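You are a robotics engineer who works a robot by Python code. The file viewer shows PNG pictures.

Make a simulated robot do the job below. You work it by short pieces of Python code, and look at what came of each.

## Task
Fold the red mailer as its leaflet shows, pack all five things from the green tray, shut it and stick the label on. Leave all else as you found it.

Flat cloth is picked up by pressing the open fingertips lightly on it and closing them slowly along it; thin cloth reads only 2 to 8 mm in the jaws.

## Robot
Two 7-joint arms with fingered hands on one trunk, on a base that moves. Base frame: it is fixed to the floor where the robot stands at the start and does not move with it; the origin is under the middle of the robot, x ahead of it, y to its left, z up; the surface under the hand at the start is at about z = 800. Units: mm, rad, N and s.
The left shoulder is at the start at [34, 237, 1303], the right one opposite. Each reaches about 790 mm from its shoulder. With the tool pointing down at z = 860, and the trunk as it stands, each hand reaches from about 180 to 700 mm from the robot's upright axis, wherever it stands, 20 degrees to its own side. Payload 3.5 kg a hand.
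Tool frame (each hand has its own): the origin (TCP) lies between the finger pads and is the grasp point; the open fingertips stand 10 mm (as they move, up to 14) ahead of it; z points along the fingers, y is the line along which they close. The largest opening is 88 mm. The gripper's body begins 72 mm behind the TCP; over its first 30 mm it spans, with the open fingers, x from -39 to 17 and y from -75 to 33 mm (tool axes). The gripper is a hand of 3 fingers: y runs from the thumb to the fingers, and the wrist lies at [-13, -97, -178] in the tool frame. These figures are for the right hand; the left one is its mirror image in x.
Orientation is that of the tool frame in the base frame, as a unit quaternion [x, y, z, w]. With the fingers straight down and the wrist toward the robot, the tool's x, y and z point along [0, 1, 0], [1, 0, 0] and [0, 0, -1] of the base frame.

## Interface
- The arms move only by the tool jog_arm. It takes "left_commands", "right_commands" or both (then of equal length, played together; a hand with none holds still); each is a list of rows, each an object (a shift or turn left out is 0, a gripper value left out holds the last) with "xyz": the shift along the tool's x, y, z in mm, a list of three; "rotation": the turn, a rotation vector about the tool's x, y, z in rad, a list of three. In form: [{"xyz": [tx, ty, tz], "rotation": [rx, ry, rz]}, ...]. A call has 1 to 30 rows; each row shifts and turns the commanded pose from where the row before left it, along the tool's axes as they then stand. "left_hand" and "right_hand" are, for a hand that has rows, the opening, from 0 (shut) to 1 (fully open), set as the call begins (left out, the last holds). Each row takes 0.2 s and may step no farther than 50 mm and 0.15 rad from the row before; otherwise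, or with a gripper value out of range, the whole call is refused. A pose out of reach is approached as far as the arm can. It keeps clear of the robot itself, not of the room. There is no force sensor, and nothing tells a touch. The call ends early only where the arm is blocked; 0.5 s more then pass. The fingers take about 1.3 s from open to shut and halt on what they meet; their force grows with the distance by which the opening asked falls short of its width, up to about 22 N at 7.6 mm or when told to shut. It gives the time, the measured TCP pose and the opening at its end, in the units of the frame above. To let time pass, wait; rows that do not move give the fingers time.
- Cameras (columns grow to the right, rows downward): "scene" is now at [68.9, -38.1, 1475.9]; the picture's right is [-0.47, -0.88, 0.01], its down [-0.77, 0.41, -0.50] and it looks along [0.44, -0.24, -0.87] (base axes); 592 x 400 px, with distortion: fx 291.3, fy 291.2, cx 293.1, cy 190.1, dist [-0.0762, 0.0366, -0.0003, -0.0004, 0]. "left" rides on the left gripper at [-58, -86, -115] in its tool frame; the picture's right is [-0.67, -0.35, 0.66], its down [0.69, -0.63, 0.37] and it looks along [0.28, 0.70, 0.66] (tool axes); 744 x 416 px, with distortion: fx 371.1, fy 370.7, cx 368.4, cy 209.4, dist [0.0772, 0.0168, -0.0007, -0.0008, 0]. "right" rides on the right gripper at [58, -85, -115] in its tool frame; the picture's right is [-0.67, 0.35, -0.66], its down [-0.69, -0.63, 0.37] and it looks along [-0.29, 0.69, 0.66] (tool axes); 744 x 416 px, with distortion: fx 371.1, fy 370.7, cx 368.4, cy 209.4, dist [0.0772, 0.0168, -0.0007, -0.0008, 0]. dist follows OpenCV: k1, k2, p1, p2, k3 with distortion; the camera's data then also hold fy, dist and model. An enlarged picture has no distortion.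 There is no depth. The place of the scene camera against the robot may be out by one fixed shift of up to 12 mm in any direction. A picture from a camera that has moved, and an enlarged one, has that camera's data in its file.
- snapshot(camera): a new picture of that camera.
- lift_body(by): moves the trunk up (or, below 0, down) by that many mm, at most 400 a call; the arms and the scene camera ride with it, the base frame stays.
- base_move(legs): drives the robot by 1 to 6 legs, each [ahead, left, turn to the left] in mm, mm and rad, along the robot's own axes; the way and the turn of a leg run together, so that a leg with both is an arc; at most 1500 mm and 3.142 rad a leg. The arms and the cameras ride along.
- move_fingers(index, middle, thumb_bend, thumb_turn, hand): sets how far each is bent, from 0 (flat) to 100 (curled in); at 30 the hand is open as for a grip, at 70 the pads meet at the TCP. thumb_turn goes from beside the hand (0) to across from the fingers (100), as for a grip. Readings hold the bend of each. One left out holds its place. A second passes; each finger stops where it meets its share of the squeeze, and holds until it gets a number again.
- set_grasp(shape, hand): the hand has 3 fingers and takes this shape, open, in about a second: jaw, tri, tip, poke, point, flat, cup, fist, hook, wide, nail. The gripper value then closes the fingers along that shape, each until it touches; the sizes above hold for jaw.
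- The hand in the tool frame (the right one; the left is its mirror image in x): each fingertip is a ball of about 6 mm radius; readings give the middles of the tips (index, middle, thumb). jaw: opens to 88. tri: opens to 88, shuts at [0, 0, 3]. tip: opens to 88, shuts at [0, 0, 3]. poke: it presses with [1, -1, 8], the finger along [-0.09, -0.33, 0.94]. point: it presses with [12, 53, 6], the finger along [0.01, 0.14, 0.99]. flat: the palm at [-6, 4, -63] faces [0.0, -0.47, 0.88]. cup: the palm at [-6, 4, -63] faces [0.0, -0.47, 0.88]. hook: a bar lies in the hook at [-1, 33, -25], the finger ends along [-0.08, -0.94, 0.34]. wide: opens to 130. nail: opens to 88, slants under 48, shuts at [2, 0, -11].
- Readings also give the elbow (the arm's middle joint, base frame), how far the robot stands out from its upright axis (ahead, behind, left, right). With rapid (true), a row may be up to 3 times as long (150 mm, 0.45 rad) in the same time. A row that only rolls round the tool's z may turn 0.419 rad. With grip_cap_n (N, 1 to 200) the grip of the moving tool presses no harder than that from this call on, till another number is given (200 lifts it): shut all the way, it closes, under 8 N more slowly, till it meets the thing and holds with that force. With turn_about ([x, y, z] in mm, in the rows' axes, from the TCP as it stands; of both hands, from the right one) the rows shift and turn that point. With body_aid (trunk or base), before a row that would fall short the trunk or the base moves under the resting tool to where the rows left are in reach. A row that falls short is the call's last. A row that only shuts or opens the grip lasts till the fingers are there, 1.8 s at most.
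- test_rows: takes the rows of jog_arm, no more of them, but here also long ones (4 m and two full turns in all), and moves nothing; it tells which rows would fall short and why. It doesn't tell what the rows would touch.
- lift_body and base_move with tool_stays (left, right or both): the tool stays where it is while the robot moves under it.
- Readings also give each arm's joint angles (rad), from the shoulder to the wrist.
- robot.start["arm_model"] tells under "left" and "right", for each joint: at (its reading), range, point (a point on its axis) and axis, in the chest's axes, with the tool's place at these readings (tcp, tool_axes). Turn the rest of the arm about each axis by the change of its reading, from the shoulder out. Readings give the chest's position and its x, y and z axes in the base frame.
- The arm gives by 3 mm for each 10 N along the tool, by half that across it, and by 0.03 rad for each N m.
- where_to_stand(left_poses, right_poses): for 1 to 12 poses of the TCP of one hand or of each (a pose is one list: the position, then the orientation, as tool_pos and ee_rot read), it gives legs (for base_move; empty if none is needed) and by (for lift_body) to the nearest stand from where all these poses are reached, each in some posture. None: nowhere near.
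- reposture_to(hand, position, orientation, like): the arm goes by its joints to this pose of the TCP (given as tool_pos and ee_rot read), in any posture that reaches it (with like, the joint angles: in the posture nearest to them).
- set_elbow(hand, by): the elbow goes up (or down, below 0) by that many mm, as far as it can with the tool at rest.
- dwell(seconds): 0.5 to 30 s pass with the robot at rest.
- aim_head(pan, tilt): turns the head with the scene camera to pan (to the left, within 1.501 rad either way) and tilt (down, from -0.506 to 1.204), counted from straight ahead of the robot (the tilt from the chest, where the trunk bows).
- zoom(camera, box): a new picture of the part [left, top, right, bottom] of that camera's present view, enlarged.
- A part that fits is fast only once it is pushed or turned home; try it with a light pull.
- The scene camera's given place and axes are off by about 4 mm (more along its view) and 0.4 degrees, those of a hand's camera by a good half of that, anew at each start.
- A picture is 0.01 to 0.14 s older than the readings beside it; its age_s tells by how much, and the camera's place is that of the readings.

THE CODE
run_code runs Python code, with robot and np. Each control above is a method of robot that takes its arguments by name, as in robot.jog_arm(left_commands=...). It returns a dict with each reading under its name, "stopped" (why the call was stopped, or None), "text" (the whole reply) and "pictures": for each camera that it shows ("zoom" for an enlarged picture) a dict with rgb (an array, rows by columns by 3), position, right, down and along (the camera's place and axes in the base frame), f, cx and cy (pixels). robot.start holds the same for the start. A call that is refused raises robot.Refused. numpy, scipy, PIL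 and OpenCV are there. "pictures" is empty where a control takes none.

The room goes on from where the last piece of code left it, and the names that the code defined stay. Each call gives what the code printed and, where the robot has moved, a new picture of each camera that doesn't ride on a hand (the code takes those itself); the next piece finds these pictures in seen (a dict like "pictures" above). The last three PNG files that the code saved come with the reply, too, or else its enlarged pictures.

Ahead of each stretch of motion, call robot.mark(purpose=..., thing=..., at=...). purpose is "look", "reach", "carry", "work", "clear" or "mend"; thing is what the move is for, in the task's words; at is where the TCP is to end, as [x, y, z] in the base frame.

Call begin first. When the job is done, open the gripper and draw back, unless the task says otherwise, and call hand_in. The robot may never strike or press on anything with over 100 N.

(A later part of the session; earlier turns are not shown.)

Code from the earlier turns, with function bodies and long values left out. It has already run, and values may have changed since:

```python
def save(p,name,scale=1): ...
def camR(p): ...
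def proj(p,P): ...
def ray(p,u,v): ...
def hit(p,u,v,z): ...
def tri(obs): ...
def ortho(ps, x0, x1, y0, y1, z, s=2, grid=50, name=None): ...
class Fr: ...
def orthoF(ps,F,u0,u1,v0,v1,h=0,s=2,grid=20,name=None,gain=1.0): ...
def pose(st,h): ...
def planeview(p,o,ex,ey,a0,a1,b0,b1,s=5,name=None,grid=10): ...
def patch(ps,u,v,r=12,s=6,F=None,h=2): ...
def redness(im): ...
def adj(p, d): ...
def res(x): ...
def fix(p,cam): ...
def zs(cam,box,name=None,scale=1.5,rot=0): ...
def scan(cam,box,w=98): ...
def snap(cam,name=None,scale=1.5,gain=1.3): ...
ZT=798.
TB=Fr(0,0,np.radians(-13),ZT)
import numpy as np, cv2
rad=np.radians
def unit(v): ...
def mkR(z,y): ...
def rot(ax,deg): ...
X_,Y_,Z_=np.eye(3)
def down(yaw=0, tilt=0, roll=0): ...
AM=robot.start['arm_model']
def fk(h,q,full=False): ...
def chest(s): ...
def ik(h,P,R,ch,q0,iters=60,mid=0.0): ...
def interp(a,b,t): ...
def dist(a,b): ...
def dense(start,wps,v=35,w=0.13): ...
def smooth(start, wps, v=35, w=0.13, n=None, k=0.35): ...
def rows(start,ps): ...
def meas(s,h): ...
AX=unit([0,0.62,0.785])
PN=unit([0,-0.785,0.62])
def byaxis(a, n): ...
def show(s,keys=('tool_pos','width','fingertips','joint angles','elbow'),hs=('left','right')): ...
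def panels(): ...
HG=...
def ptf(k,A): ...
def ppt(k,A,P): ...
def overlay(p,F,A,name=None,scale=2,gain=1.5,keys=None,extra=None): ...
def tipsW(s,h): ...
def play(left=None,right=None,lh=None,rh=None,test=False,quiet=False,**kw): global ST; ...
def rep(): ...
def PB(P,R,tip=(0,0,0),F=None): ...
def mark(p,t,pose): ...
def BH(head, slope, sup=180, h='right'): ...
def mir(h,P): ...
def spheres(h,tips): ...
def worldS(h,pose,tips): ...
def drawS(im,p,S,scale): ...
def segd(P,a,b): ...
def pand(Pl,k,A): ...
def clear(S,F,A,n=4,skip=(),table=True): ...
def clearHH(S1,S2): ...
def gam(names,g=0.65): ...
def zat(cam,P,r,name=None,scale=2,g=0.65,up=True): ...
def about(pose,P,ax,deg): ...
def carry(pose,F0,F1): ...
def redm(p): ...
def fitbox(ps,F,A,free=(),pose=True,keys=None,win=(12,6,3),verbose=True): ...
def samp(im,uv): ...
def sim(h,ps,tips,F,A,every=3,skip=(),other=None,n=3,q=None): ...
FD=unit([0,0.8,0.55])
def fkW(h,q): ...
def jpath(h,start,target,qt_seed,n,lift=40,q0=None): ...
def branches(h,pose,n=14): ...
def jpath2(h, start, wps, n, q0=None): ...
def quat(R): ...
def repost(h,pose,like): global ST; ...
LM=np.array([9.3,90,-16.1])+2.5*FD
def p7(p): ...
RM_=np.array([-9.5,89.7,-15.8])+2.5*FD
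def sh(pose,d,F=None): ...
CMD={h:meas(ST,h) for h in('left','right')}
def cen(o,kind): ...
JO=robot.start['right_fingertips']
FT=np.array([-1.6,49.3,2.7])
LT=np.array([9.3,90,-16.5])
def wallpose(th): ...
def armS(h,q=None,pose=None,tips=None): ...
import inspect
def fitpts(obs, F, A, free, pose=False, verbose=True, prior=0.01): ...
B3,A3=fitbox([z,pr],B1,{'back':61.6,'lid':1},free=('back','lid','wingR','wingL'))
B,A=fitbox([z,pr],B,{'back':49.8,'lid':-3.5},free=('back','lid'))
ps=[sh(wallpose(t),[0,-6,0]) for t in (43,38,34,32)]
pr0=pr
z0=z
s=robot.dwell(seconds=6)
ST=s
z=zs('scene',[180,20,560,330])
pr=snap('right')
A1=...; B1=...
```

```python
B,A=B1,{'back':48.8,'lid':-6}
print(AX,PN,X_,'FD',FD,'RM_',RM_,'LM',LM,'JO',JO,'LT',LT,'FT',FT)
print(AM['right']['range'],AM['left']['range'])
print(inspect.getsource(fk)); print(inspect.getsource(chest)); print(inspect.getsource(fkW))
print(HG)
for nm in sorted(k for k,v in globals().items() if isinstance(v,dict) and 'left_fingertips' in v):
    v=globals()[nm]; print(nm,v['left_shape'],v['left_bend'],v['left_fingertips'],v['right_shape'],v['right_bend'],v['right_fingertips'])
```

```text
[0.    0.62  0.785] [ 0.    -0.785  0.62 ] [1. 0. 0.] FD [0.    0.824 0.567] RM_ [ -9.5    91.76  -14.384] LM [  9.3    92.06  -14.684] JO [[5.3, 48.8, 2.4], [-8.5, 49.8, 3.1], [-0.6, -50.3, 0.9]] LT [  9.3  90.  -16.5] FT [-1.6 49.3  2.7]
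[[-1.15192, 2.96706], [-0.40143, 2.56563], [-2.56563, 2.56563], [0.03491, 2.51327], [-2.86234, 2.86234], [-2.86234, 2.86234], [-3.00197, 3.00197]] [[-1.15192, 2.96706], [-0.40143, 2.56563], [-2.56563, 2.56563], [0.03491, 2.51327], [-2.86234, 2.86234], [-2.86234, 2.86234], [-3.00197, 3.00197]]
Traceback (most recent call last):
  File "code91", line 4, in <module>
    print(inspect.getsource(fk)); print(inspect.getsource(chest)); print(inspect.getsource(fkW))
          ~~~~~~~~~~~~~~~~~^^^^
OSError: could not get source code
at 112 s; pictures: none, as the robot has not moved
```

```python
print(HG); print(chest(ST)); 
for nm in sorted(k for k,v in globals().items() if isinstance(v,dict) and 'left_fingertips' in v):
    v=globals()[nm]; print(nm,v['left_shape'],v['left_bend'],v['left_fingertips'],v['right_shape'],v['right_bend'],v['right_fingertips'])
def chb(back=0,left=0,up=0):
    cp,cR=chest(ST); hd=ST['robot x, y, heading'][2]
    return (cp+np.array([-back*np.cos(hd)-left*np.sin(hd),-back*np.sin(hd)+left*np.cos(hd),up]),cR)
def wp2(th,s_,v,o):
    t=rad(th)-np.arcsin(7.5/s_); P=[76.7+s_*np.cos(t),v,1+s_*np.sin(t)]
    return PB(P,BH(*o),FT)
import itertools
for th,ld in [(50,-6),(70,-3),(90,0),(115,0),(135,0),(145,-5),(155,-12),(165,-22)]:
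    res=[]
    for o in itertools.product((80,90,100,110),(10,16,22,28,34,40),range(20,160,10)):
        p_=wp2(th,57,-106,o); S=worldS('right',p_,JO)
        c=clear(S,B,{'back':th,'lid':ld},1,skip=('indexT','middleT','index2','middle2'))
        c2=clear([x for x in S if x[2] in('index2','middle2')],B,{'back':th,'lid':ld},1)
        c3=clear([x for x in S if x[2] in('indexT','middleT')],B,{'back':th,'lid':ld},2)
        res.append((min(c[0][1],8)+min(c2[0][1],3)+min(c3[0][1],0),o,c,c2,c3))
    res.sort(key=lambda x:-x[0]); print(th)
    for r in res[:6]: print('   ',r)
```

```text
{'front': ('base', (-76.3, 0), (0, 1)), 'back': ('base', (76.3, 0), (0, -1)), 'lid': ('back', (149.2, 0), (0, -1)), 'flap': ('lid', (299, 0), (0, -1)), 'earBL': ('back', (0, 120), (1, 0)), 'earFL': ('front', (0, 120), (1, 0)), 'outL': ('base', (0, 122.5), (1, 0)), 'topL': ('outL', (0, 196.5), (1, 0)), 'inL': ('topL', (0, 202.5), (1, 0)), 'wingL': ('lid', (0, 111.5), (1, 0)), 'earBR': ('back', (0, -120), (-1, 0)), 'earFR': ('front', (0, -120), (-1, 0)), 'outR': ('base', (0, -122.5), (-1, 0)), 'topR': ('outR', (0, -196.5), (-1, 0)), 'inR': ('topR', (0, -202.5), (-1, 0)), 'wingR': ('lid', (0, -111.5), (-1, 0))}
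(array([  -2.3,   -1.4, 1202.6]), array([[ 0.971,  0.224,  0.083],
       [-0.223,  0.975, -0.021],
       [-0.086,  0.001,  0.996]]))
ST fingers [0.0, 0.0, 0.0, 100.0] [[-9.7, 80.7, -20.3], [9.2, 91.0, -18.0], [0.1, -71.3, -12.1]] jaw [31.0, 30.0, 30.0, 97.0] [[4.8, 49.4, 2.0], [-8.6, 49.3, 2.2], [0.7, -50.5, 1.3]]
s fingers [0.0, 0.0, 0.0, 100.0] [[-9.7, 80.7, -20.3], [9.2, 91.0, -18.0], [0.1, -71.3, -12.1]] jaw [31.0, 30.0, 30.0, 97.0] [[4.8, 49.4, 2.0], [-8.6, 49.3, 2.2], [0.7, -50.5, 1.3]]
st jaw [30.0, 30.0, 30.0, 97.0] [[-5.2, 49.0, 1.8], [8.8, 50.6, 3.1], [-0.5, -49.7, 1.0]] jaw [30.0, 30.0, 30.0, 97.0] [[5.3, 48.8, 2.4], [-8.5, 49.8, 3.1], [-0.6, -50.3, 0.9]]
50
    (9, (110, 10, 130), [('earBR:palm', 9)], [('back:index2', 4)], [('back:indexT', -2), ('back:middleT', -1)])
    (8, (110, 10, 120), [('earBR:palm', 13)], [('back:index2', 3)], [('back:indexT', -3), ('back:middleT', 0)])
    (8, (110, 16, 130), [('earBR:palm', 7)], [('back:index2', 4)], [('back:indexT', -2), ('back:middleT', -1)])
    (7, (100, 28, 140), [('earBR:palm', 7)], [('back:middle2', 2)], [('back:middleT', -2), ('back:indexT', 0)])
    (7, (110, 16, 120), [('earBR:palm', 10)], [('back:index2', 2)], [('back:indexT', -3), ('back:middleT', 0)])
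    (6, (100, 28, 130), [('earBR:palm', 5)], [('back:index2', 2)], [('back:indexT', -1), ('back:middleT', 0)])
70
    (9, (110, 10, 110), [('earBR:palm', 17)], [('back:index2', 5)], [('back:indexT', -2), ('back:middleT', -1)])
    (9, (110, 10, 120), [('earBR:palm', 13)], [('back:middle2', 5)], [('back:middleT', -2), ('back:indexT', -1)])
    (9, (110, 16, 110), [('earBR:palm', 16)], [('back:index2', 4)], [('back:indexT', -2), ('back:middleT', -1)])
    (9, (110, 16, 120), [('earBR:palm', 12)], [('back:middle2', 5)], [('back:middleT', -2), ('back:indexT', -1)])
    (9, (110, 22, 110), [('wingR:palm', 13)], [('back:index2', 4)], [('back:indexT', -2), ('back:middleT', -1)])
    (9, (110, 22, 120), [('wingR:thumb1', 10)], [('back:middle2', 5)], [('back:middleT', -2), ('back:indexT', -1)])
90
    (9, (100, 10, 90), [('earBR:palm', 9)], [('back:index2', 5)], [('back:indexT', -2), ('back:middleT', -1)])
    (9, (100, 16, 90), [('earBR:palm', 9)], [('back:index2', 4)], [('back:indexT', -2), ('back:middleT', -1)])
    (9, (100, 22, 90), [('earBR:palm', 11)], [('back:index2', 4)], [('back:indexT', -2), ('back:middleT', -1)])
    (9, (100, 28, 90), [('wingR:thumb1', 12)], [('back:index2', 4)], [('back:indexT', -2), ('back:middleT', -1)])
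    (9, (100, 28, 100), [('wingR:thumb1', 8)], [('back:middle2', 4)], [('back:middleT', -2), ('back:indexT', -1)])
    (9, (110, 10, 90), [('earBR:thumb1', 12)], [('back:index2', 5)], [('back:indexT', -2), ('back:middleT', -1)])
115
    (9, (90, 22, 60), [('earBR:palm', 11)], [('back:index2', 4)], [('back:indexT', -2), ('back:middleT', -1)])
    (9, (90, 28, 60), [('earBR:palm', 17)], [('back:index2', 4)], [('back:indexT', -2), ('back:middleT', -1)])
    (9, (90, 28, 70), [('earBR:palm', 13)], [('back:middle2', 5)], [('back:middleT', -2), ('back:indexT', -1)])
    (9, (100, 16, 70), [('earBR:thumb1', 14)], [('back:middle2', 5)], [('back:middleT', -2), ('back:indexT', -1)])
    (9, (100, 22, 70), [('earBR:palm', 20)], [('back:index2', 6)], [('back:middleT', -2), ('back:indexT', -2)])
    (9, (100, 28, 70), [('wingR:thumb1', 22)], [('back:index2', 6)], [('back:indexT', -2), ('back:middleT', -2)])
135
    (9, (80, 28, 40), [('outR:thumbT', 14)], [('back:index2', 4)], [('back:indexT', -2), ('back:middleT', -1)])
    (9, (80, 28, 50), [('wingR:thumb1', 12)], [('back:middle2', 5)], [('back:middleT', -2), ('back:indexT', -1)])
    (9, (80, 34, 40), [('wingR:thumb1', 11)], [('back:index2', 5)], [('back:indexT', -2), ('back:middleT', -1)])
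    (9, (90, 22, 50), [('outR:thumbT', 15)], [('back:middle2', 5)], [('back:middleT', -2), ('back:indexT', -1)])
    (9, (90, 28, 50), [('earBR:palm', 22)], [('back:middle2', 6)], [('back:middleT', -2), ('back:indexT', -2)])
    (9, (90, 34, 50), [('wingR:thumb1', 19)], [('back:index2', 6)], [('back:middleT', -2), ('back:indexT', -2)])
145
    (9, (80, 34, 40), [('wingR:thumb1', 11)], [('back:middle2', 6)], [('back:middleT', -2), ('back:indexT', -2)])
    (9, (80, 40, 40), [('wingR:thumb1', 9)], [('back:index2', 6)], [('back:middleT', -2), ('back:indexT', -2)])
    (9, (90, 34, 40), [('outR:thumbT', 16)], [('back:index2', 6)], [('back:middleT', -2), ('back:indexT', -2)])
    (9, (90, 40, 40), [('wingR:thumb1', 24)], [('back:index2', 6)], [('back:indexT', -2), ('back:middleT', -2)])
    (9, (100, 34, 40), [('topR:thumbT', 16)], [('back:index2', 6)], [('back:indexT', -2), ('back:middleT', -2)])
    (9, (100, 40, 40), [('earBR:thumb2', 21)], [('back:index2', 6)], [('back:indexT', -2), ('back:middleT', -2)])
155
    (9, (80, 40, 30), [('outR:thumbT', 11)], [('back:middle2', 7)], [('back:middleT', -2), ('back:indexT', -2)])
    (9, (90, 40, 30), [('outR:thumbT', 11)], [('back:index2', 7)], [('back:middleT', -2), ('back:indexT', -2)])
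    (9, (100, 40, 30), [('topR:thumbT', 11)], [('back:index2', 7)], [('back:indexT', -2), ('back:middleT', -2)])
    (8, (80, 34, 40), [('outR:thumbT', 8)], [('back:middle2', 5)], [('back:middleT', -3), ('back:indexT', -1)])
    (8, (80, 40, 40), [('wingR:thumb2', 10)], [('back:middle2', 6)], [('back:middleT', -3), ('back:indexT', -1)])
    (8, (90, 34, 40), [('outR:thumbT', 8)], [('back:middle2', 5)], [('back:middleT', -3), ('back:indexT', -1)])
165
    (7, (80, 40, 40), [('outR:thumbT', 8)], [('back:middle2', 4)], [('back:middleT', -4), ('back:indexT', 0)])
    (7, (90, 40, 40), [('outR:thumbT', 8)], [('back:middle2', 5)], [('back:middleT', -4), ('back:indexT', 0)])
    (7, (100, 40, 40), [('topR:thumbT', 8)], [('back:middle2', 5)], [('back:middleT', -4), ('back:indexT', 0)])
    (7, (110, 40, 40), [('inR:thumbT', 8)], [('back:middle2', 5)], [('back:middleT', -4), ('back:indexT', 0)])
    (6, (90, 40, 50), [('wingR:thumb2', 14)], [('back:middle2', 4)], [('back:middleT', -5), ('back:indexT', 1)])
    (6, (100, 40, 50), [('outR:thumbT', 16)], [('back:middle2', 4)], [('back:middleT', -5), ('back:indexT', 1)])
at 112 s; pictures: none, as the robot has not moved
```

```python
def wp3(th,s_=57,v=-106):
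    K_=[50,70,90,115,135,145,155,165]
    o=[np.interp(th,K_,y) for y in ([95,96,96,94,90,90,90,90],[30,27,27,29,33,37,41,43],[138,115,94,68,50,43,37,38])]
    return wp2(th,s_,v,o)
def sim2(h,ps,tips,F,A,ch=None,q=None,every=1,skip=(),n=3,other=None,mid=0.0,pr=True):
    ch=ch or chest(ST); q=np.array(ST[h+'_joint angles']) if q is None else q; out=[]
    for i,p_ in enumerate(ps):
        q,e,r,pts=ik(h,p_[0],p_[1],ch,q,mid=mid)
        S=worldS(h,p_,tips)+[(pts[5]+(pts[3]-pts[5])*f,46,'fore') for f in np.linspace(.15,1,8)]; out.append(S)
        if pr and (i%every==0 or i==len(ps)-1):
            Ai=A[i] if isinstance(A,list) else A; Fi=F[i] if isinstance(F,list) else F
            o=''
            if other is not None: o=clearHH(S,other[min(i,len(other)-1)] if isinstance(other[0],list) else other)
            print(i,q.round(2),'e%.0f/%.0f'%(e,r),'elb',TB.l(pts[3]).round(0),'wr',TB.l(pts[5]).round(0),clear(S,Fi,Ai,n,skip),o)
    return q,out
ths=[50,70,90,115,135,155]
for bk in (0,50,90):
    print('back',bk); sim2('right',[wp3(t) for t in ths],JO,B,[{'back':t} for t in ths],chb(bk),skip=('indexT','middleT'))
FLATL=[[-10,81,-21],[9,90,-17],[-35,25,-40]]
def lidfree(S,th):
    for ld in range(0,-80,-2):
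        c=clear([x for x in S],B,{'back':th,'lid':ld},30,table=False)
        c=[x for x in c if x[0].split(':')[0] in('lid','flap','wingL','wingR')]
        if not c or c[0][1]>=0: return ld,(c[0] if c else None)
for bk in (0,50,90):
  for hd in (-30,-40,-55):
    p_=PB([16,-75,9],BH(hd,34,0,'left'),LT)
    print('back',bk,'hd',hd); q,S=sim2('left',dense(CMD['left'],[p_]),FLATL,B,{'back':155,'lid':-70},chb(bk),every=100,skip=('middleT',),n=4); print('      lid',lidfree(S[-1],155))
```

```text
back 0
0 [ 0.28  0.73 -0.08  1.32  2.44 -1.96  1.41] e0/0 elb [ 128. -434.  188.] wr [ 412. -461.  151.] [('back:middle2', 1), ('earBR:middle2', 2), ('back:index2', 3)] 
1 [ 0.25  0.68  0.01  1.33  2.49 -2.09  1.07] e0/0 elb [ 120. -426.  178.] wr [ 403. -467.  149.] [('back:middle2', 3), ('earBR:palm', 3), ('back:index2', 4)] 
2 [ 0.2   0.65  0.08  1.41  2.48 -2.15  0.77] e0/0 elb [ 105. -421.  169.] wr [ 388. -467.  153.] [('back:index2', 4), ('back:middle2', 5), ('earBR:middle2', 6)] 
3 [ 0.11  0.61  0.15  1.54  2.41 -2.15  0.37] e0/0 elb [  77. -415.  159.] wr [ 361. -462.  158.] [('back:index2', 5), ('back:middle2', 6), ('lid:index2', 7)] 
4 [ 0.03  0.54  0.23  1.68  2.28 -2.15  0.13] e0/0 elb [  51. -399.  146.] wr [ 333. -453.  164.] [('back:index2', 6), ('back:middle2', 6), ('lid:index2', 8)] 
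5 [-0.01  0.52  0.22  1.79  2.14 -2.15 -0.04] e0/0 elb [  40. -396.  144.] wr [ 323. -433.  177.] [('back:middle2', 6), ('back:index2', 7), ('earBR:middle2', 9)] 
back 50
0 [ 0.48  0.69 -0.12  1.06  2.43 -2.02  1.37] e0/0 elb [ 132. -415.  200.] wr [ 412. -461.  151.] [('back:middle2', 1), ('earBR:middle2', 2), ('back:index2', 3)] 
1 [ 0.44  0.66 -0.03  1.09  2.47 -2.14  1.04] e0/0 elb [ 124. -410.  191.] wr [ 403. -467.  149.] [('back:middle2', 3), ('earBR:palm', 3), ('back:index2', 4)] 
2 [ 0.38  0.66  0.01  1.18  2.47 -2.15  0.72] e0/0 elb [ 107. -414.  184.] wr [ 388. -467.  153.] [('back:index2', 4), ('back:middle2', 5), ('earBR:middle2', 6)] 
3 [ 0.28  0.62  0.1   1.34  2.39 -2.15  0.34] e0/0 elb [  79. -410.  169.] wr [ 361. -462.  158.] [('back:index2', 5), ('back:middle2', 6), ('lid:index2', 7)] 
4 [ 0.19  0.54  0.19  1.5   2.25 -2.15  0.11] e0/0 elb [  51. -397.  151.] wr [ 333. -453.  164.] [('back:index2', 6), ('back:middle2', 6), ('lid:index2', 8)] 
5 [ 0.15  0.53  0.18  1.62  2.11 -2.14 -0.05] e0/0 elb [  40. -394.  148.] wr [ 323. -433.  177.] [('back:middle2', 6), ('back:index2', 7), ('earBR:middle2', 9)] 
back 90
0 [ 0.66  0.64 -0.15  0.77  2.41 -2.07  1.29] e0/0 elb [ 142. -393.  221.] wr [ 412. -461.  151.] [('back:middle2', 1), ('earBR:middle2', 2), ('back:index2', 3)] 
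1 [ 0.63  0.64 -0.1   0.81  2.47 -2.15  0.94] e0/0 elb [ 132. -396.  215.] wr [ 403. -467.  149.] [('back:middle2', 3), ('earBR:palm', 3), ('back:index2', 4)] 
2 [ 0.55  0.65 -0.06  0.95  2.47 -2.15  0.63] e0/0 elb [ 112. -403.  204.] wr [ 388. -467.  153.] [('back:index2', 4), ('back:middle2', 5), ('earBR:middle2', 6)] 
3 [ 0.43  0.61  0.05  1.15  2.37 -2.15  0.28] e0/0 elb [  81. -403.  183.] wr [ 361. -462.  158.] [('back:index2', 5), ('back:middle2', 6), ('lid:index2', 7)] 
4 [ 0.32  0.56  0.14  1.33  2.22 -2.12  0.06] e0/0 elb [  51. -395.  163.] wr [ 333. -453.  164.] [('back:index2', 6), ('back:middle2', 6), ('lid:index2', 8)] 
5 [ 0.28  0.53  0.15  1.46  2.08 -2.14 -0.09] e0/0 elb [  40. -389.  155.] wr [ 323. -433.  177.] [('back:middle2', 6), ('back:index2', 7), ('earBR:middle2', 9)] 
back 0 hd -30
0 [ 1.03 -0.08 -1.63  1.56  0.77 -1.67  2.03] e0/0 elb [268. 146. 218.] wr [ 187. -125.  167.] [('back:index2', -8), ('lid:middle1', -8), ('back:middle1', -8), ('lid:index2', -8)] 
3 [ 0.96 -0.09 -1.87  1.58  0.31 -1.66  2.25] e0/0 elb [250. 153. 196.] wr [129. -91. 106.] [('front:thumb2', 0), ('base:thumb2', 1), ('base:indexT', 1), ('front:thumb1', 2)] 
      lid (-22, ('flap:fore', 0))
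back 0 hd -40
0 [ 1.05 -0.06 -1.62  1.57  0.79 -1.63  1.98] e0/0 elb [273. 150. 221.] wr [ 196. -122.  170.] [('back:middle1', -8), ('lid:middle1', -8), ('back:index2', -8), ('back:middle2', -6)] 
4 [ 1.02  0.02 -1.89  1.66  0.21 -1.44  2.11] e0/0 elb [272. 180. 210.] wr [154. -61. 106.] [('front:thumb2', 0), ('base:thumb2', 0), ('base:indexT', 1), ('front:thumb1', 2)] 
      lid (-24, ('wingL:fore', 0))
back 0 hd -55
0 [ 1.06 -0.04 -1.61  1.58  0.81 -1.59  1.93] e0/0 elb [277. 155. 225.] wr [ 204. -118.  172.] [('back:middle2', -7), ('back:middle1', -7), ('back:index2', -7), ('base:indexT', -6)] 
5 [ 1.08  0.17 -1.88  1.71  0.05 -1.05  1.87] e0/0 elb [295. 217. 230.] wr [201. -24. 106.] [('base:thumb2', 0), ('base:indexT', 1), ('base:thumb1', 2), ('table:indexT', 3)] 
      lid (-40, ('wingL:fore', 2))
back 50 hd -30
0 [ 1.09 -0.05 -1.58  1.47  0.77 -1.52  1.9 ] e0/0 elb [231. 151. 232.] wr [ 187. -125.  167.] [('back:index2', -8), ('lid:middle1', -8), ('back:middle1', -8), ('lid:index2', -8)] 
3 [ 0.99 -0.03 -1.79  1.52  0.27 -1.49  2.13] e0/0 elb [213. 165. 204.] wr [129. -91. 106.] [('front:thumb2', 0), ('base:thumb2', 1), ('base:indexT', 1), ('front:thumb1', 2)] 
      lid (-20, ('flap:fore', 3))
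back 50 hd -40
0 [ 1.1  -0.03 -1.57  1.47  0.8  -1.48  1.85] e0/0 elb [236. 155. 235.] wr [ 196. -122.  170.] [('back:middle1', -8), ('lid:middle1', -8), ('back:index2', -8), ('back:middle2', -6)] 
4 [ 1.03  0.08 -1.8   1.59  0.17 -1.26  1.98] e0/0 elb [230. 194. 215.] wr [154. -61. 106.] [('front:thumb2', 0), ('base:thumb2', 0), ('base:indexT', 1), ('front:thumb1', 2)] 
      lid (-20, ('flap:fore', 0))
back 50 hd -55
0 [ 1.11 -0.01 -1.57  1.48  0.82 -1.44  1.79] e0/0 elb [240. 159. 239.] wr [ 204. -118.  172.] [('back:middle2', -7), ('back:middle1', -7), ('back:index2', -7), ('base:indexT', -6)] 
5 [ 1.06  0.21 -1.77  1.62  0.05 -0.86  1.7 ] e0/0 elb [246. 231. 229.] wr [201. -24. 106.] [('base:thumb2', 0), ('base:indexT', 1), ('base:thumb1', 2), ('table:indexT', 3)] 
      lid (-32, ('wingL:fore', 1))
back 90 hd -30
0 [ 1.13 -0.04 -1.55  1.37  0.78 -1.39  1.79] e0/0 elb [200. 152. 242.] wr [ 187. -125.  167.] [('back:index2', -8), ('lid:middle1', -8), ('back:middle1', -8), ('lid:index2', -8)] 
3 [ 1.01 -0.   -1.73  1.45  0.24 -1.35  2.04] e0/0 elb [181. 171. 210.] wr [129. -91. 106.] [('front:thumb2', 0), ('base:thumb2', 1), ('base:indexT', 1), ('front:thumb1', 2)] 
      lid (-18, ('flap:fore', 1))
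back 90 hd -40
0 [ 1.14 -0.02 -1.54  1.37  0.82 -1.36  1.73] e0/0 elb [203. 155. 246.] wr [ 196. -122.  170.] [('back:middle1', -8), ('lid:middle1', -8), ('back:index2', -8), ('back:middle2', -6)] 
4 [ 1.03  0.1  -1.73  1.51  0.15 -1.12  1.88] e0/0 elb [194. 201. 218.] wr [154. -61. 106.] [('front:thumb2', 0), ('base:thumb2', 0), ('base:indexT', 1), ('front:thumb1', 2)] 
      lid (-20, ('flap:fore', 4))
back 90 hd -55
0 [ 1.15 -0.   -1.54  1.37  0.84 -1.32  1.67] e0/0 elb [207. 159. 249.] wr [ 204. -118.  172.] [('back:middle2', -7), ('back:middle1', -7), ('back:index2', -7), ('base:indexT', -6)] 
5 [ 1.05  0.23 -1.69  1.51  0.08 -0.72  1.56] e0/0 elb [206. 235. 229.] wr [201. -24. 106.] [('base:thumb2', 0), ('base:indexT', 1), ('base:thumb1', 2), ('table:indexT', 3)] 
      lid (-30, ('wingL:fore', 4))
at 112 s; pictures: none, as the robot has not moved
```

```python
tgt=wp2(46.5,57,-106,(97,31,140))
ps=smooth(CMD['right'],[tgt],v=14,w=0.08)
q,_=sim2('right',ps,JO,B,A,n=4)
L0=CMD['left']; print(len(ps))
```

```text
0 [ 0.45  0.72 -0.14  1.07  2.53 -2.02  1.51] e0/0 elb [ 173. -424.  202.] wr [ 451. -471.  146.] [('wingR:palm', 0), ('wingR:thumb1', 4), ('lid:middleT', 21), ('wingR:middleT', 22)] 
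1 [ 0.41  0.73 -0.13  1.14  2.51 -2.01  1.49] e0/0 elb [ 163. -427.  198.] wr [ 443. -468.  148.] [('wingR:palm', 0), ('wingR:thumb1', 10), ('back:middleT', 16), ('lid:middleT', 16)] 
2 [ 0.37  0.73 -0.12  1.2   2.48 -2.    1.47] e0/0 elb [ 152. -430.  195.] wr [ 434. -464.  150.] [('wingR:palm', 2), ('back:middleT', 10), ('lid:indexT', 12), ('back:middle2', 12)] 
3 [ 0.33  0.73 -0.11  1.26  2.46 -1.99  1.45] e0/0 elb [ 142. -432.  192.] wr [ 425. -461.  151.] [('back:middleT', 4), ('back:indexT', 6), ('back:middle2', 6), ('earBR:middle2', 7)] 
4 [ 0.32  0.74 -0.1   1.29  2.45 -1.99  1.44] e0/0 elb [ 137. -433.  191.] wr [ 421. -459.  152.] [('back:middleT', 1), ('back:indexT', 3), ('back:middle2', 3), ('earBR:middle2', 4)] 
5
at 112 s; pictures: none, as the robot has not moved
```

```python
mark('reach','back wall of the red mailer',ps[-1])
up=sh(L0,[0,0,32])
Lp=[L0]*4+[interp(L0,up,t) for t in (0.3,0.75,1)]
s=play(left=Lp,right=ps)
ST=robot.set_grasp(shape='flat',hand='left'); rep()
s=robot.base_move(legs=[[-80,0,0]],tool_stays='right'); ST=s; print(s['stopped'],s['robot x, y, heading'])
CMD['left']=meas(ST,'left'); rep()
z=zs('scene',[180,20,520,300]); pr=snap('right'); pl=snap('left')
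B1,A1=fitbox([z,pr],B,A,free=('back','lid'))
overlay(z,B1,A1,'z.png',1.5)
```

```text
left B [-36.3 -40.   27. ] err [-1.  -0.2  1.8] rot [-0.  -0.2 -0.3] w 137.0 bend [0.0, 0.0, 0.0, 100.0]
    tips [[35.2, -82.7, 36.2], [50.3, -68.2, 29.7], [-99.2, -11.7, 48.7]] tool [[-9.7, 80.7, -20.3], [9.7, 89.3, -15.0], [0.1, -71.3, -12.1]] 
    q [1.134, -0.075, -1.524, 1.623, 1.03, -1.794, 2.044] elb [289. 137. 243.]
right B [  99.  -120.1   79.5] err [-1.2  1.5  0.7] rot [-0.  -0.2  0. ] w 85.5 bend [31.0, 30.0, 30.0, 97.0]
    tips [[125.0, -102.4, 41.0], [115.2, -107.9, 33.7], [74.7, -132.9, 121.9]] tool [[4.8, 49.4, 2.0], [-8.6, 49.3, 2.2], [0.7, -50.5, 1.3]] 
    q [0.3, 0.745, -0.105, 1.325, 2.442, -1.967, 1.442] elb [ 135. -437.  190.]
left B [-37.9 -39.1  26.4] err [-2.6  0.7  1.2] rot [-0.  -0.  -0.3] w 80.7 bend [0.0, 0.0, 32.0, 16.0]
    tips [[33.6, -81.8, 35.3], [48.6, -67.2, 30.5], [-13.2, -98.2, 57.8]] tool [[-9.7, 80.7, -20.3], [9.8, 89.0, -16.6], [-43.8, 41.9, -37.5]] 
    q [1.134, -0.073, -1.522, 1.625, 1.033, -1.798, 2.044] elb [289. 137. 243.]
right B [  99.  -119.8   79.6] err [-1.2  1.7  0.8] rot [-0.  -0.2  0. ] w 85.5 bend [31.0, 30.0, 30.0, 97.0]
    tips [[125.0, -102.2, 41.1], [115.2, -107.7, 33.8], [74.8, -132.6, 122.0]] tool [[4.8, 49.4, 2.0], [-8.6, 49.3, 2.2], [0.7, -50.5, 1.3]] 
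    q [0.3, 0.745, -0.105, 1.325, 2.442, -1.967, 1.442] elb [ 135. -437.  190.]
None [-75.1, 14.9, -0.232]
left B [-117.9  -45.8   27.2] err [0. 0. 0.] rot [0. 0. 0.] w 80.7 bend [0.0, 0.0, 32.0, 0.0]
    tips [[-46.5, -88.6, 36.5], [-31.4, -74.0, 31.7], [-85.6, -99.1, 60.8]] tool [[-9.7, 80.7, -20.3], [9.8, 89.0, -16.6], [-35.3, 46.4, -40.2]] 
    q [1.134, -0.075, -1.522, 1.625, 1.033, -1.798, 2.046] elb [207. 140. 241.]
right B [  98.3 -120.6   78.7] err [-1.9  0.9 -0.1] rot [ 0.  -0.3 -0.1] w 85.5 bend [31.0, 30.0, 30.0, 97.0]
    tips [[124.3, -102.9, 40.3], [114.6, -108.4, 32.9], [74.0, -133.4, 121.1]] tool [[4.8, 49.4, 2.0], [-8.6, 49.3, 2.2], [0.7, -50.5, 1.3]] 
    q [0.632, 0.672, -0.192, 0.857, 2.435, -2.054, 1.339] elb [ 140. -402.  218.]
fit n 384 med 0.85 TB [ 302.4 -142.8] ang -4.08 {'back': np.float64(45.6), 'lid': np.float64(-3.3)}
at 117 s; pictures: scene, z.png
```

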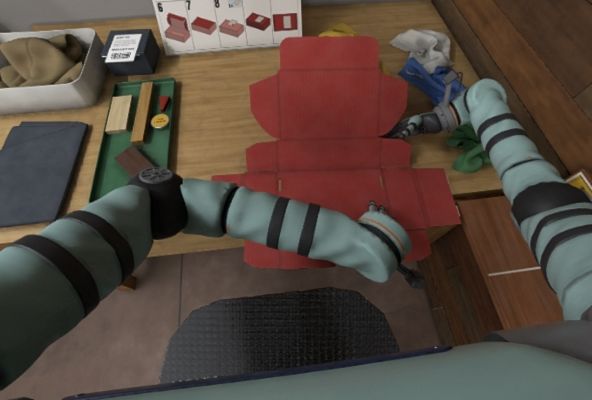

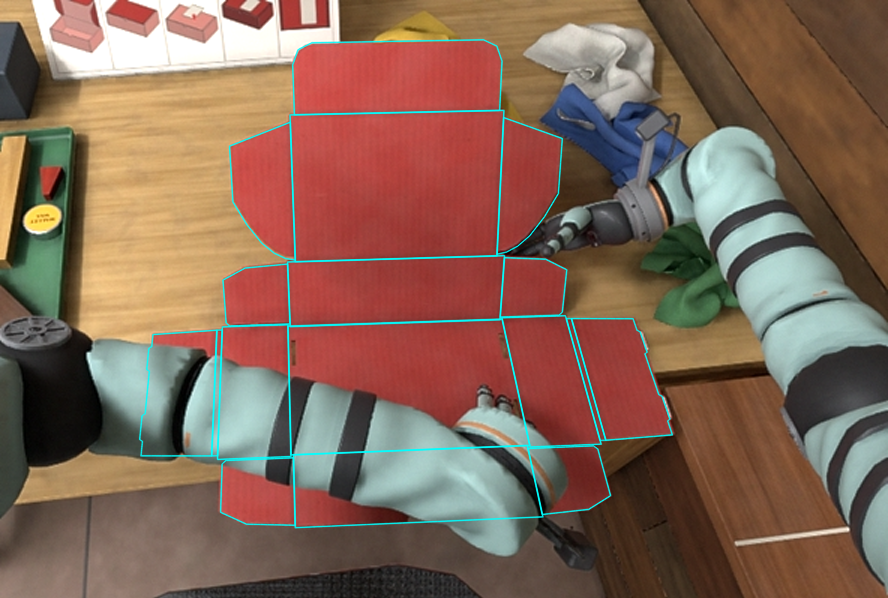

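```python
B,A=B1,A1
FLATL=[[-9.7,80.7,-20.3],[9.5,89.5,-16.6],[-35.3,46.4,-40.2]]
RL=BH(-38,37,8,'left')
c=PB([16,-76,9.3],RL,LT); pre=sh(c,[0,0,12]); prs=sh(c,[0,0,-13])
ps=smooth(CMD['left'],[pre,c],v=22,w=0.11)+[interp(c,prs,t) for t in(.4,.8,1)]
q,S=sim2('left',ps[:-3],FLATL,B,A,every=2,n=4,skip=('middleT',)); print(lidfree(S[-1],155))
play(left=ps,test=True)
```

```text
0 [ 1.12 -0.06 -1.55  1.62  0.94 -1.71  2.02] e0/0 elb [207. 146. 241.] wr [ 128. -129.  207.] [('base:indexT', 25), ('base:middle2', 27), ('table:middle2', 31), ('base:index2', 32)] 
2 [ 1.11  0.02 -1.65  1.63  0.64 -1.48  2.  ] e0/0 elb [211. 169. 236.] wr [ 135. -100.  171.] [('base:indexT', 20), ('base:middle2', 21), ('table:indexT', 22), ('table:middle2', 23)] 
4 [ 1.08  0.07 -1.74  1.57  0.3  -1.25  2.06] e0/0 elb [210. 187. 228.] wr [146. -74. 126.] [('base:indexT', 11), ('base:middle2', 12), ('table:indexT', 13), ('table:middle2', 14)] 
5 [ 1.07  0.06 -1.75  1.54  0.28 -1.23  2.06] e0/0 elb [207. 186. 225.] wr [146. -73. 118.] [('base:indexT', 3), ('base:middle2', 3), ('table:indexT', 5), ('table:middle2', 5)] 
(-24, ('flap:fore', 3))
every row is in reach
left fingertips at the last pose, as now bent (base frame): [[236.0, -289.0, 798.0], [256.0, -284.0, 794.0], [194.0, -275.0, 811.0]]
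at 117 s; pictures: scene
```

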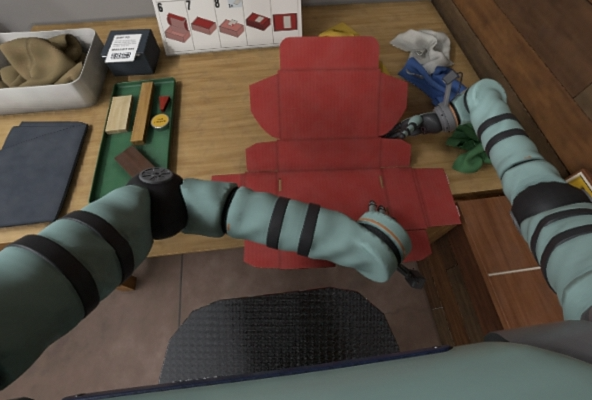

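```python
mark('reach','base of the red mailer (hold it down)',ps[-1])
s=play(left=ps)
ths=[53,61,70,79,88,97,105,111]
ps=[wp3(t) for t in ths]
SL=armS('left')
sim2('right',ps,JO,B,[{'back':t} for t in ths],every=3,other=SL)
```

```text
left B [-59.4 -41.3 -38. ] err [1.5 0.5 2.8] rot [-0.8 -1.2  0.2] w 0.0 bend [0.0, 0.0, 32.0, 0.0]
    tips [[-0.8, -85.7, 8.8], [18.6, -76.0, 7.6], [-45.1, -84.1, 16.8]] tool [[-10.3, 83.1, -24.2], [8.4, 93.9, -22.0], [-33.9, 48.0, -39.8]] 
    q [1.044, 0.065, -1.763, 1.531, 0.22, -1.22, 2.08] elb [203. 187. 218.]
right B [ 101.8 -120.2   78.8] err [-2.1  1.4 -0. ] rot [ 0.  -0.3 -0.1] w 85.5 bend [31.0, 30.0, 30.0, 97.0]
    tips [[127.7, -102.3, 40.4], [118.0, -107.9, 33.0], [77.7, -133.2, 121.2]] tool [[4.8, 49.4, 2.0], [-8.6, 49.3, 2.2], [0.7, -50.5, 1.3]] 
    q [0.634, 0.672, -0.192, 0.852, 2.436, -2.056, 1.339] elb [ 140. -404.  219.]
0 [ 0.58  0.67 -0.15  0.9   2.44 -2.04  1.27] e0/0 elb [ 130. -404.  211.] wr [ 405. -462.  151.] [('back:middleT', -1), ('back:indexT', 0), ('back:middle2', 1)] ('middleT', 'middleT', 87)
3 [ 0.52  0.64 -0.04  0.99  2.46 -2.15  0.85] e0/0 elb [ 114. -404.  198.] wr [ 391. -467.  152.] [('back:middleT', -1), ('back:indexT', -1), ('back:middle2', 4)] ('middleT', 'middleT', 75)
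6 [ 0.41  0.63  0.04  1.16  2.4  -2.15  0.46] e0/0 elb [  86. -406.  182.] wr [ 366. -463.  157.] [('back:indexT', -2), ('back:middleT', -1), ('back:index2', 5)] ('middleT', 'middleT', 59)
7 [ 0.39  0.61  0.06  1.2   2.38 -2.15  0.37] e0/0 elb [  79. -405.  178.] wr [ 360. -462.  158.] [('back:indexT', -2), ('back:middleT', -1), ('back:index2', 5)] ('middleT', 'middleT', 55)
at 119 s; pictures: scene
```

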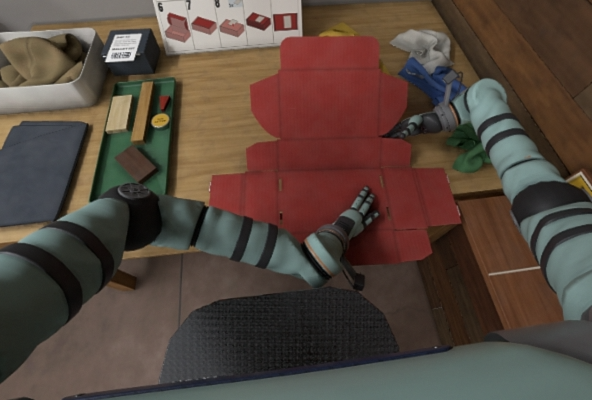

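```python
prs2=PB([14,-74.5,-12],BH(-38,41,8,'left'),LT)
Lp=[interp(CMD['left'],prs2,t) for t in(.5,1)]
ps=[CMD['right']]+[wp3(t) for t in [51,58,67,76,85,94,102,108,111]]
mark('work','back wall of the red mailer',ps[-1])
s=play(left=Lp,right=ps)
z=zs('scene',[180,40,480,280]); pr=snap('right'); pl=snap('left')
B1,A1=fitbox([z,pr],B,{'back':110,'lid':0},free=('back',))
overlay(z,B1,A1,'z.png',1.5); overlay(pr,B1,A1,'r.png',1.5)
```

```text
Traceback (most recent call last):
  File "code98", line 5, in <module>
    s=play(left=Lp,right=ps)
  File "code18", line 18, in play
    s=robot.jog_arm(**a,**kw); ST=s
Refused: row 4 steps farther than a row can; nothing moved
at 119 s; pictures: scene
```

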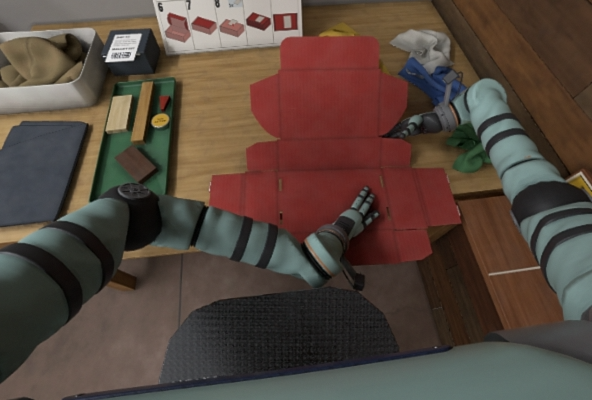

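```python
ps=[CMD['right']]+[wp3(t) for t in [50,56,62.5,69,76,83,90,97,103,108,111]]
print([round(dist(a,b)[1],3) for a,b in zip(ps,ps[1:])])
s=play(left=Lp,right=ps)
z=zs('scene',[180,40,480,280]); pr=snap('right'); pl=snap('left')
B1,A1=fitbox([z,pr],B,{'back':110,'lid':0},free=('back',))
overlay(z,B1,A1,'z.png',1.5); overlay(pr,B1,A1,'r.png',1.5)
```

```text
[np.float64(0.044), np.float64(0.124), np.float64(0.134), np.float64(0.134), np.float64(0.13), np.float64(0.128), np.float64(0.128), np.float64(0.123), np.float64(0.106), np.float64(0.088), np.float64(0.053)]
left B [-61.1 -40.  -31.9] err [ 3.7 -1.1 11.4] rot [-1.9 -3.2 -0. ] w 80.6 bend [1.0, 0.0, 32.0, 0.0]
    tips [[-4.0, -84.9, 6.9], [15.2, -74.4, 7.5], [-45.9, -84.0, 21.6]] tool [[-10.3, 79.4, -19.1], [8.8, 90.1, -19.1], [-33.9, 48.0, -39.8]] 
    q [1.058, 0.066, -1.749, 1.548, 0.278, -1.236, 2.051] elb [207. 186. 219.]
right B [  28.7 -141.2   62.8] err [-1.7  0.8 -0.7] rot [ 0.1 -0.3 -0.5] w 84.6 bend [36.0, 32.0, 30.0, 97.0]
    tips [[56.2, -106.2, 62.1], [62.5, -109.2, 50.0], [-7.8, -175.9, 66.8]] tool [[5.2, 44.1, 2.7], [-8.4, 47.4, 3.6], [0.7, -50.5, 1.3]] 
    q [0.37, 0.572, 0.127, 1.243, 2.353, -2.199, 0.424] elb [  74. -399.  168.]
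fit n 386 med 0.97 TB [ 301.8 -145. ] ang -3.94 {'back': np.float64(109.5)}
at 122 s; pictures: scene, z.png, r.png
```

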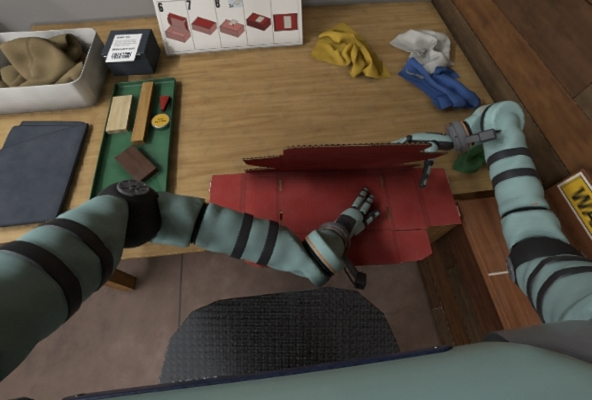

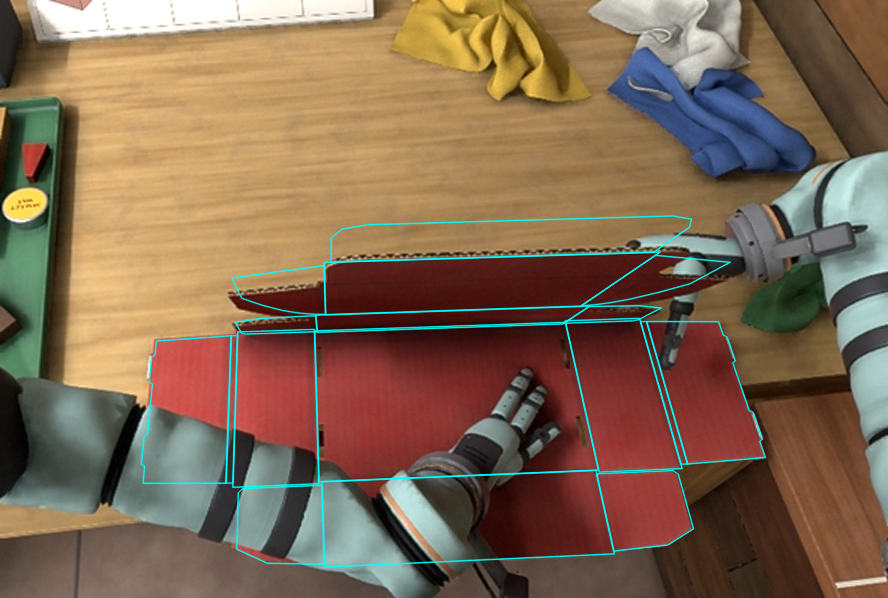

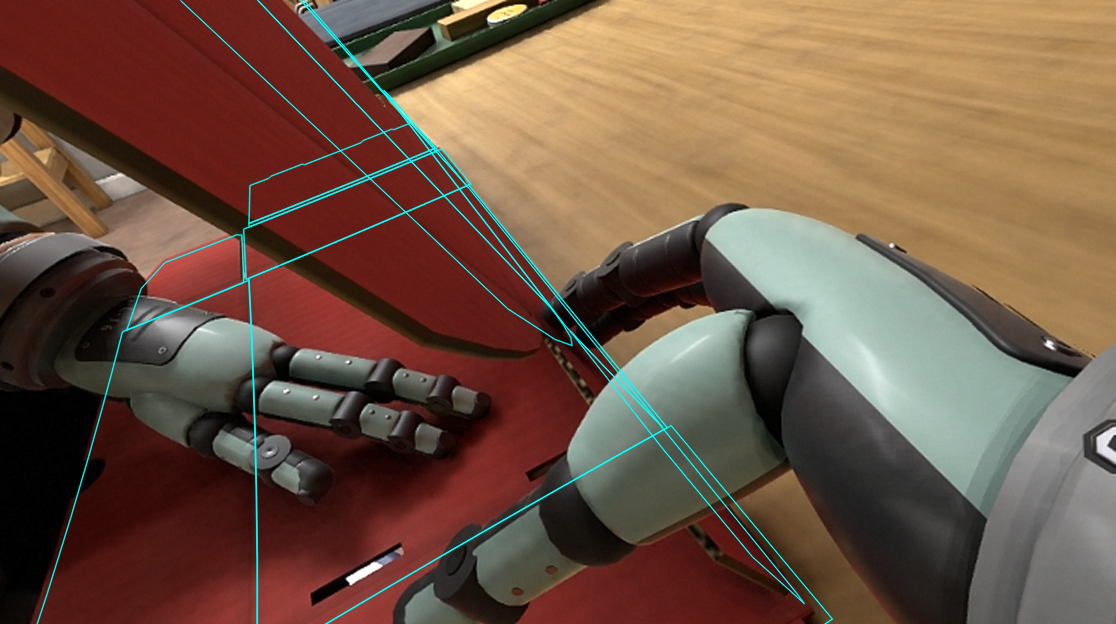

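```python
B=Fr(*( (B.o[:2]+B1.o[:2])/2),(B.a+B1.a)/2,ZT)
ths=[117,125,133,140,146,151,154]
ps=[wp3(t) for t in ths]
print([round(float(dist(a,b)[1]),3) for a,b in zip([CMD['right']]+ps,ps)])
SL=armS('left')
for t in (135,145,155): print(t,lidfree(SL,t),[c for c in clear(SL,B,{'back':t,'lid':-40},20) if c[0][:4] in('back','earB')][:2])
q,_=sim2('right',ps,JO,B,[{'back':t+1,'lid':min(0,132-t)} for t in ths],every=2,other=SL,skip=('indexT','middleT'))
```

```text
[0.1, 0.118, 0.117, 0.098, 0.083, 0.063, 0.038]
135 (0, ('flap:fore', 16)) []
145 (-10, ('flap:fore', 5)) [('back:middleT', 22), ('back:middle2', 22)]
155 (-22, ('flap:fore', 0)) [('back:middle2', 11), ('back:middleT', 13)]
0 [ 0.36  0.6   0.09  1.24  2.36 -2.15  0.29] e0/0 elb [  72. -404.  174.] wr [ 353. -462.  159.] [('back:index2', 6), ('back:middle2', 7), ('lid:index2', 8)] ('middleT', 'middleT', 54)
2 [ 0.28  0.55  0.17  1.38  2.24 -2.14  0.11] e0/0 elb [  49. -395.  159.] wr [ 330. -454.  164.] [('back:index2', 7), ('back:middle2', 7), ('earBR:middle2', 9)] ('middleT', 'middleT', 43)
4 [ 0.25  0.53  0.18  1.47  2.15 -2.15 -0.  ] e0/0 elb [  40. -391.  153.] wr [ 322. -442.  172.] [('back:middle2', 7), ('back:index2', 8), ('earBR:middle2', 10)] ('indexT', 'middleT', 32)
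6 [ 0.24  0.52  0.17  1.52  2.1  -2.15 -0.06] e0/0 elb [  35. -389.  151.] wr [ 318. -434.  177.] [('back:middle2', 7), ('back:index2', 8), ('earBR:middle2', 10)] ('indexT', 'middleT', 27)
at 122 s; pictures: none, as the robot has not moved
```

```python
mark('work','back wall of the red mailer',ps[-1])
s=play(right=ps)
z=zs('scene',[180,100,480,320],'z.png'); pr=snap('right','r.png',1.5,1.5); pl=snap('left','l.png',1.5,1.5)
```

```text
left B [-60.  -40.3 -30.5] err [ 4.6 -2.6 12.8] rot [-1.9 -3.4 -0.1] w 80.6 bend [1.0, 0.0, 32.0, 0.0]
    tips [[-2.2, -84.8, 9.0], [17.1, -74.6, 7.9], [-45.1, -84.3, 23.1]] tool [[-9.4, 80.1, -19.6], [9.7, 90.5, -17.8], [-33.9, 48.0, -39.8]] 
    q [1.058, 0.066, -1.751, 1.545, 0.272, -1.234, 2.051] elb [205. 188. 224.]
right B [   8.4 -149.2   39.3] err [3.1 0.1 7.1] rot [ 1.4 -1.2 -1.3] w 85.8 bend [32.0, 29.0, 33.0, 97.0]
    tips [[28.3, -105.9, 43.7], [40.3, -108.2, 37.3], [-17.7, -192.0, 33.4]] tool [[3.7, 47.6, 2.4], [-9.6, 51.0, 3.1], [0.7, -50.5, 1.3]] 
    q [0.241, 0.456, 0.262, 1.546, 2.105, -2.243, -0.003] elb [  36. -377.  147.]
at 124 s; pictures: scene, z.png, r.png, l.png
```

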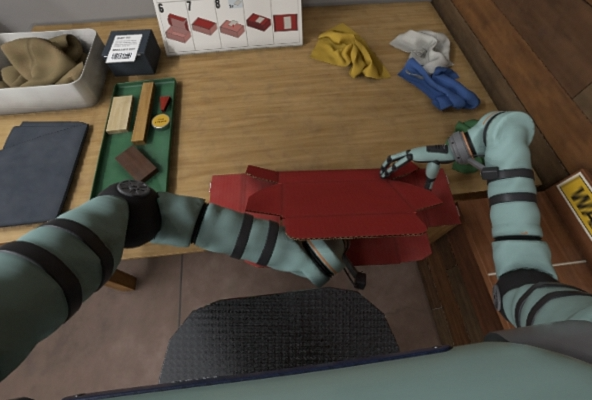

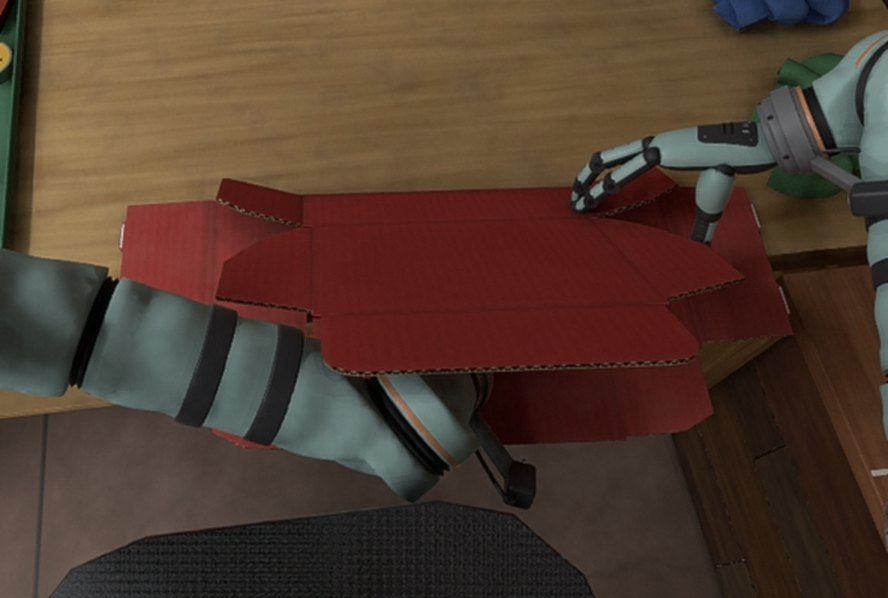

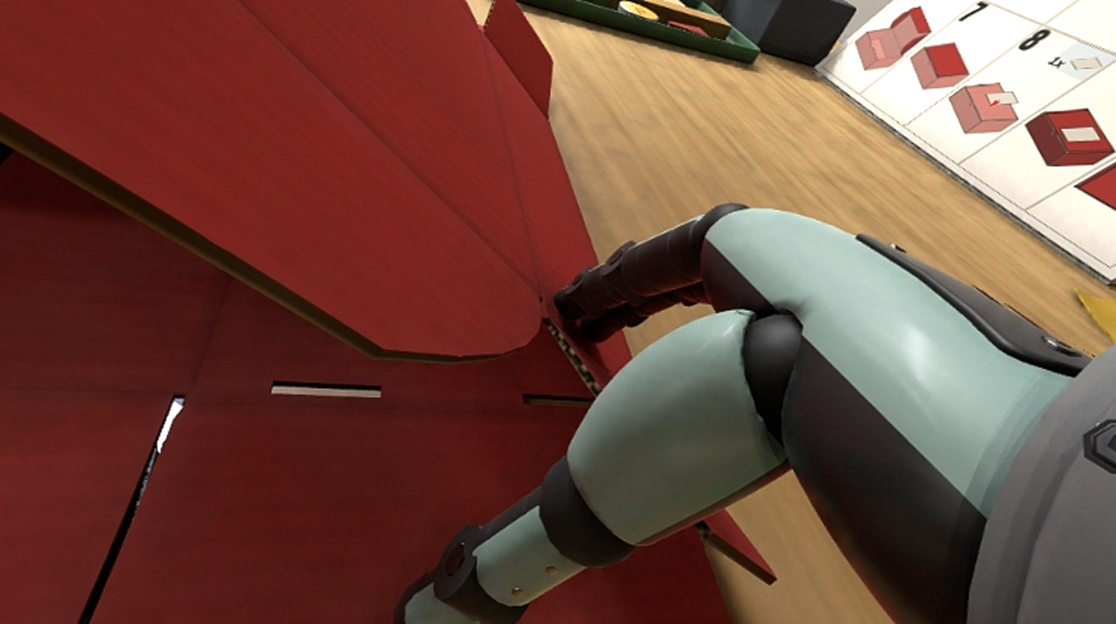

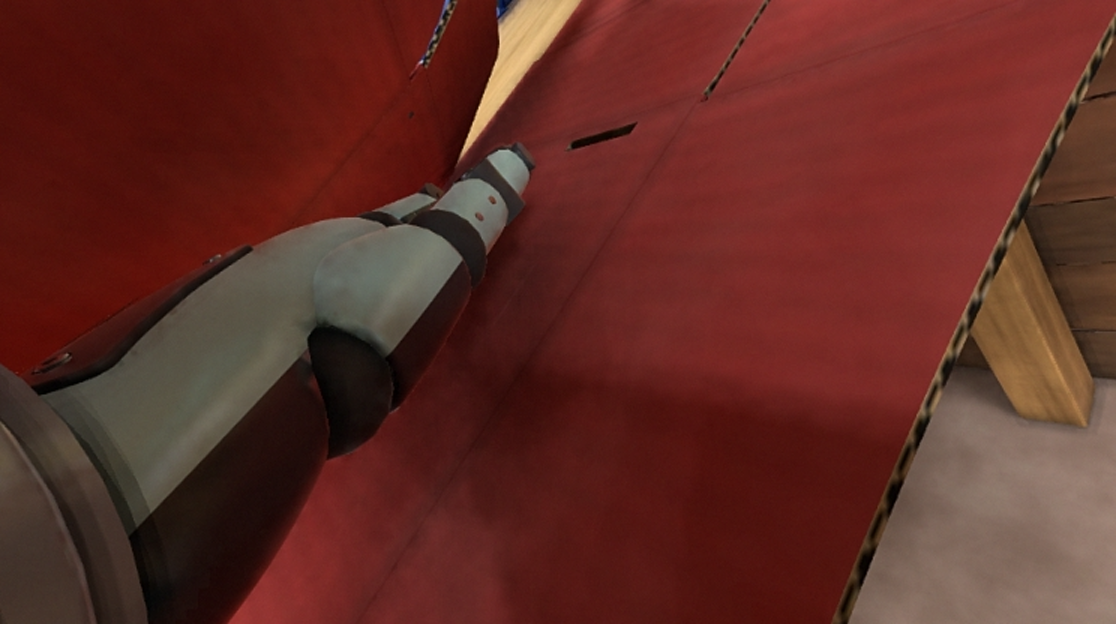

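```python
k=1.5
obs=[(pr,'wingR',[215,-176],378/k,355/k),(pr,'wingR',[191,-163],462/k,359/k),(z,'wingR',[271,-176],744/k,277/k),(z,'wingL',[271,176],217/k,297/k),(z,'flap',([368,-87],[368,87]),520/k,367/k),
(z,'lid',([300,-87],[300,87]),500/k,311/k),(z,'back',([150,-87],[150,87]),450/k,221/k),(z,'earBL',[80,189],222/k,179/k),(z,'earBL',[132,193],216/k,198/k),(z,'earBR',[132,-193],678/k,187/k),(pr,'earBR',[83,-193],772/k,582/k)]
B2,A2=fitpts(obs,B,{'back':148,'lid':-15,'earBL':-25,'earBR':-25},('back','lid','flap','earBL','earBR','wingL','wingR'),prior=0.03)
overlay(z,B2,A2,'z.png',1.5); overlay(pr,B2,A2,'r.png',1.5)
```

```text
res [ 2.9  3.6  4.3  4.2  0.8  2.1  1.3 -0.1  0.  -0.9  1.4  4.9  0.2  0.8  1.   0.2 -0.7  2.5  4.4] TB [ 302.1 -143.9] ang -4.01 {'back': 141.9, 'lid': -1.0, 'flap': -0.6, 'earBL': -16.2, 'earBR': -14.6, 'wingL': -1.5, 'wingR': 0.5}
at 124 s; pictures: z.png, r.png
```

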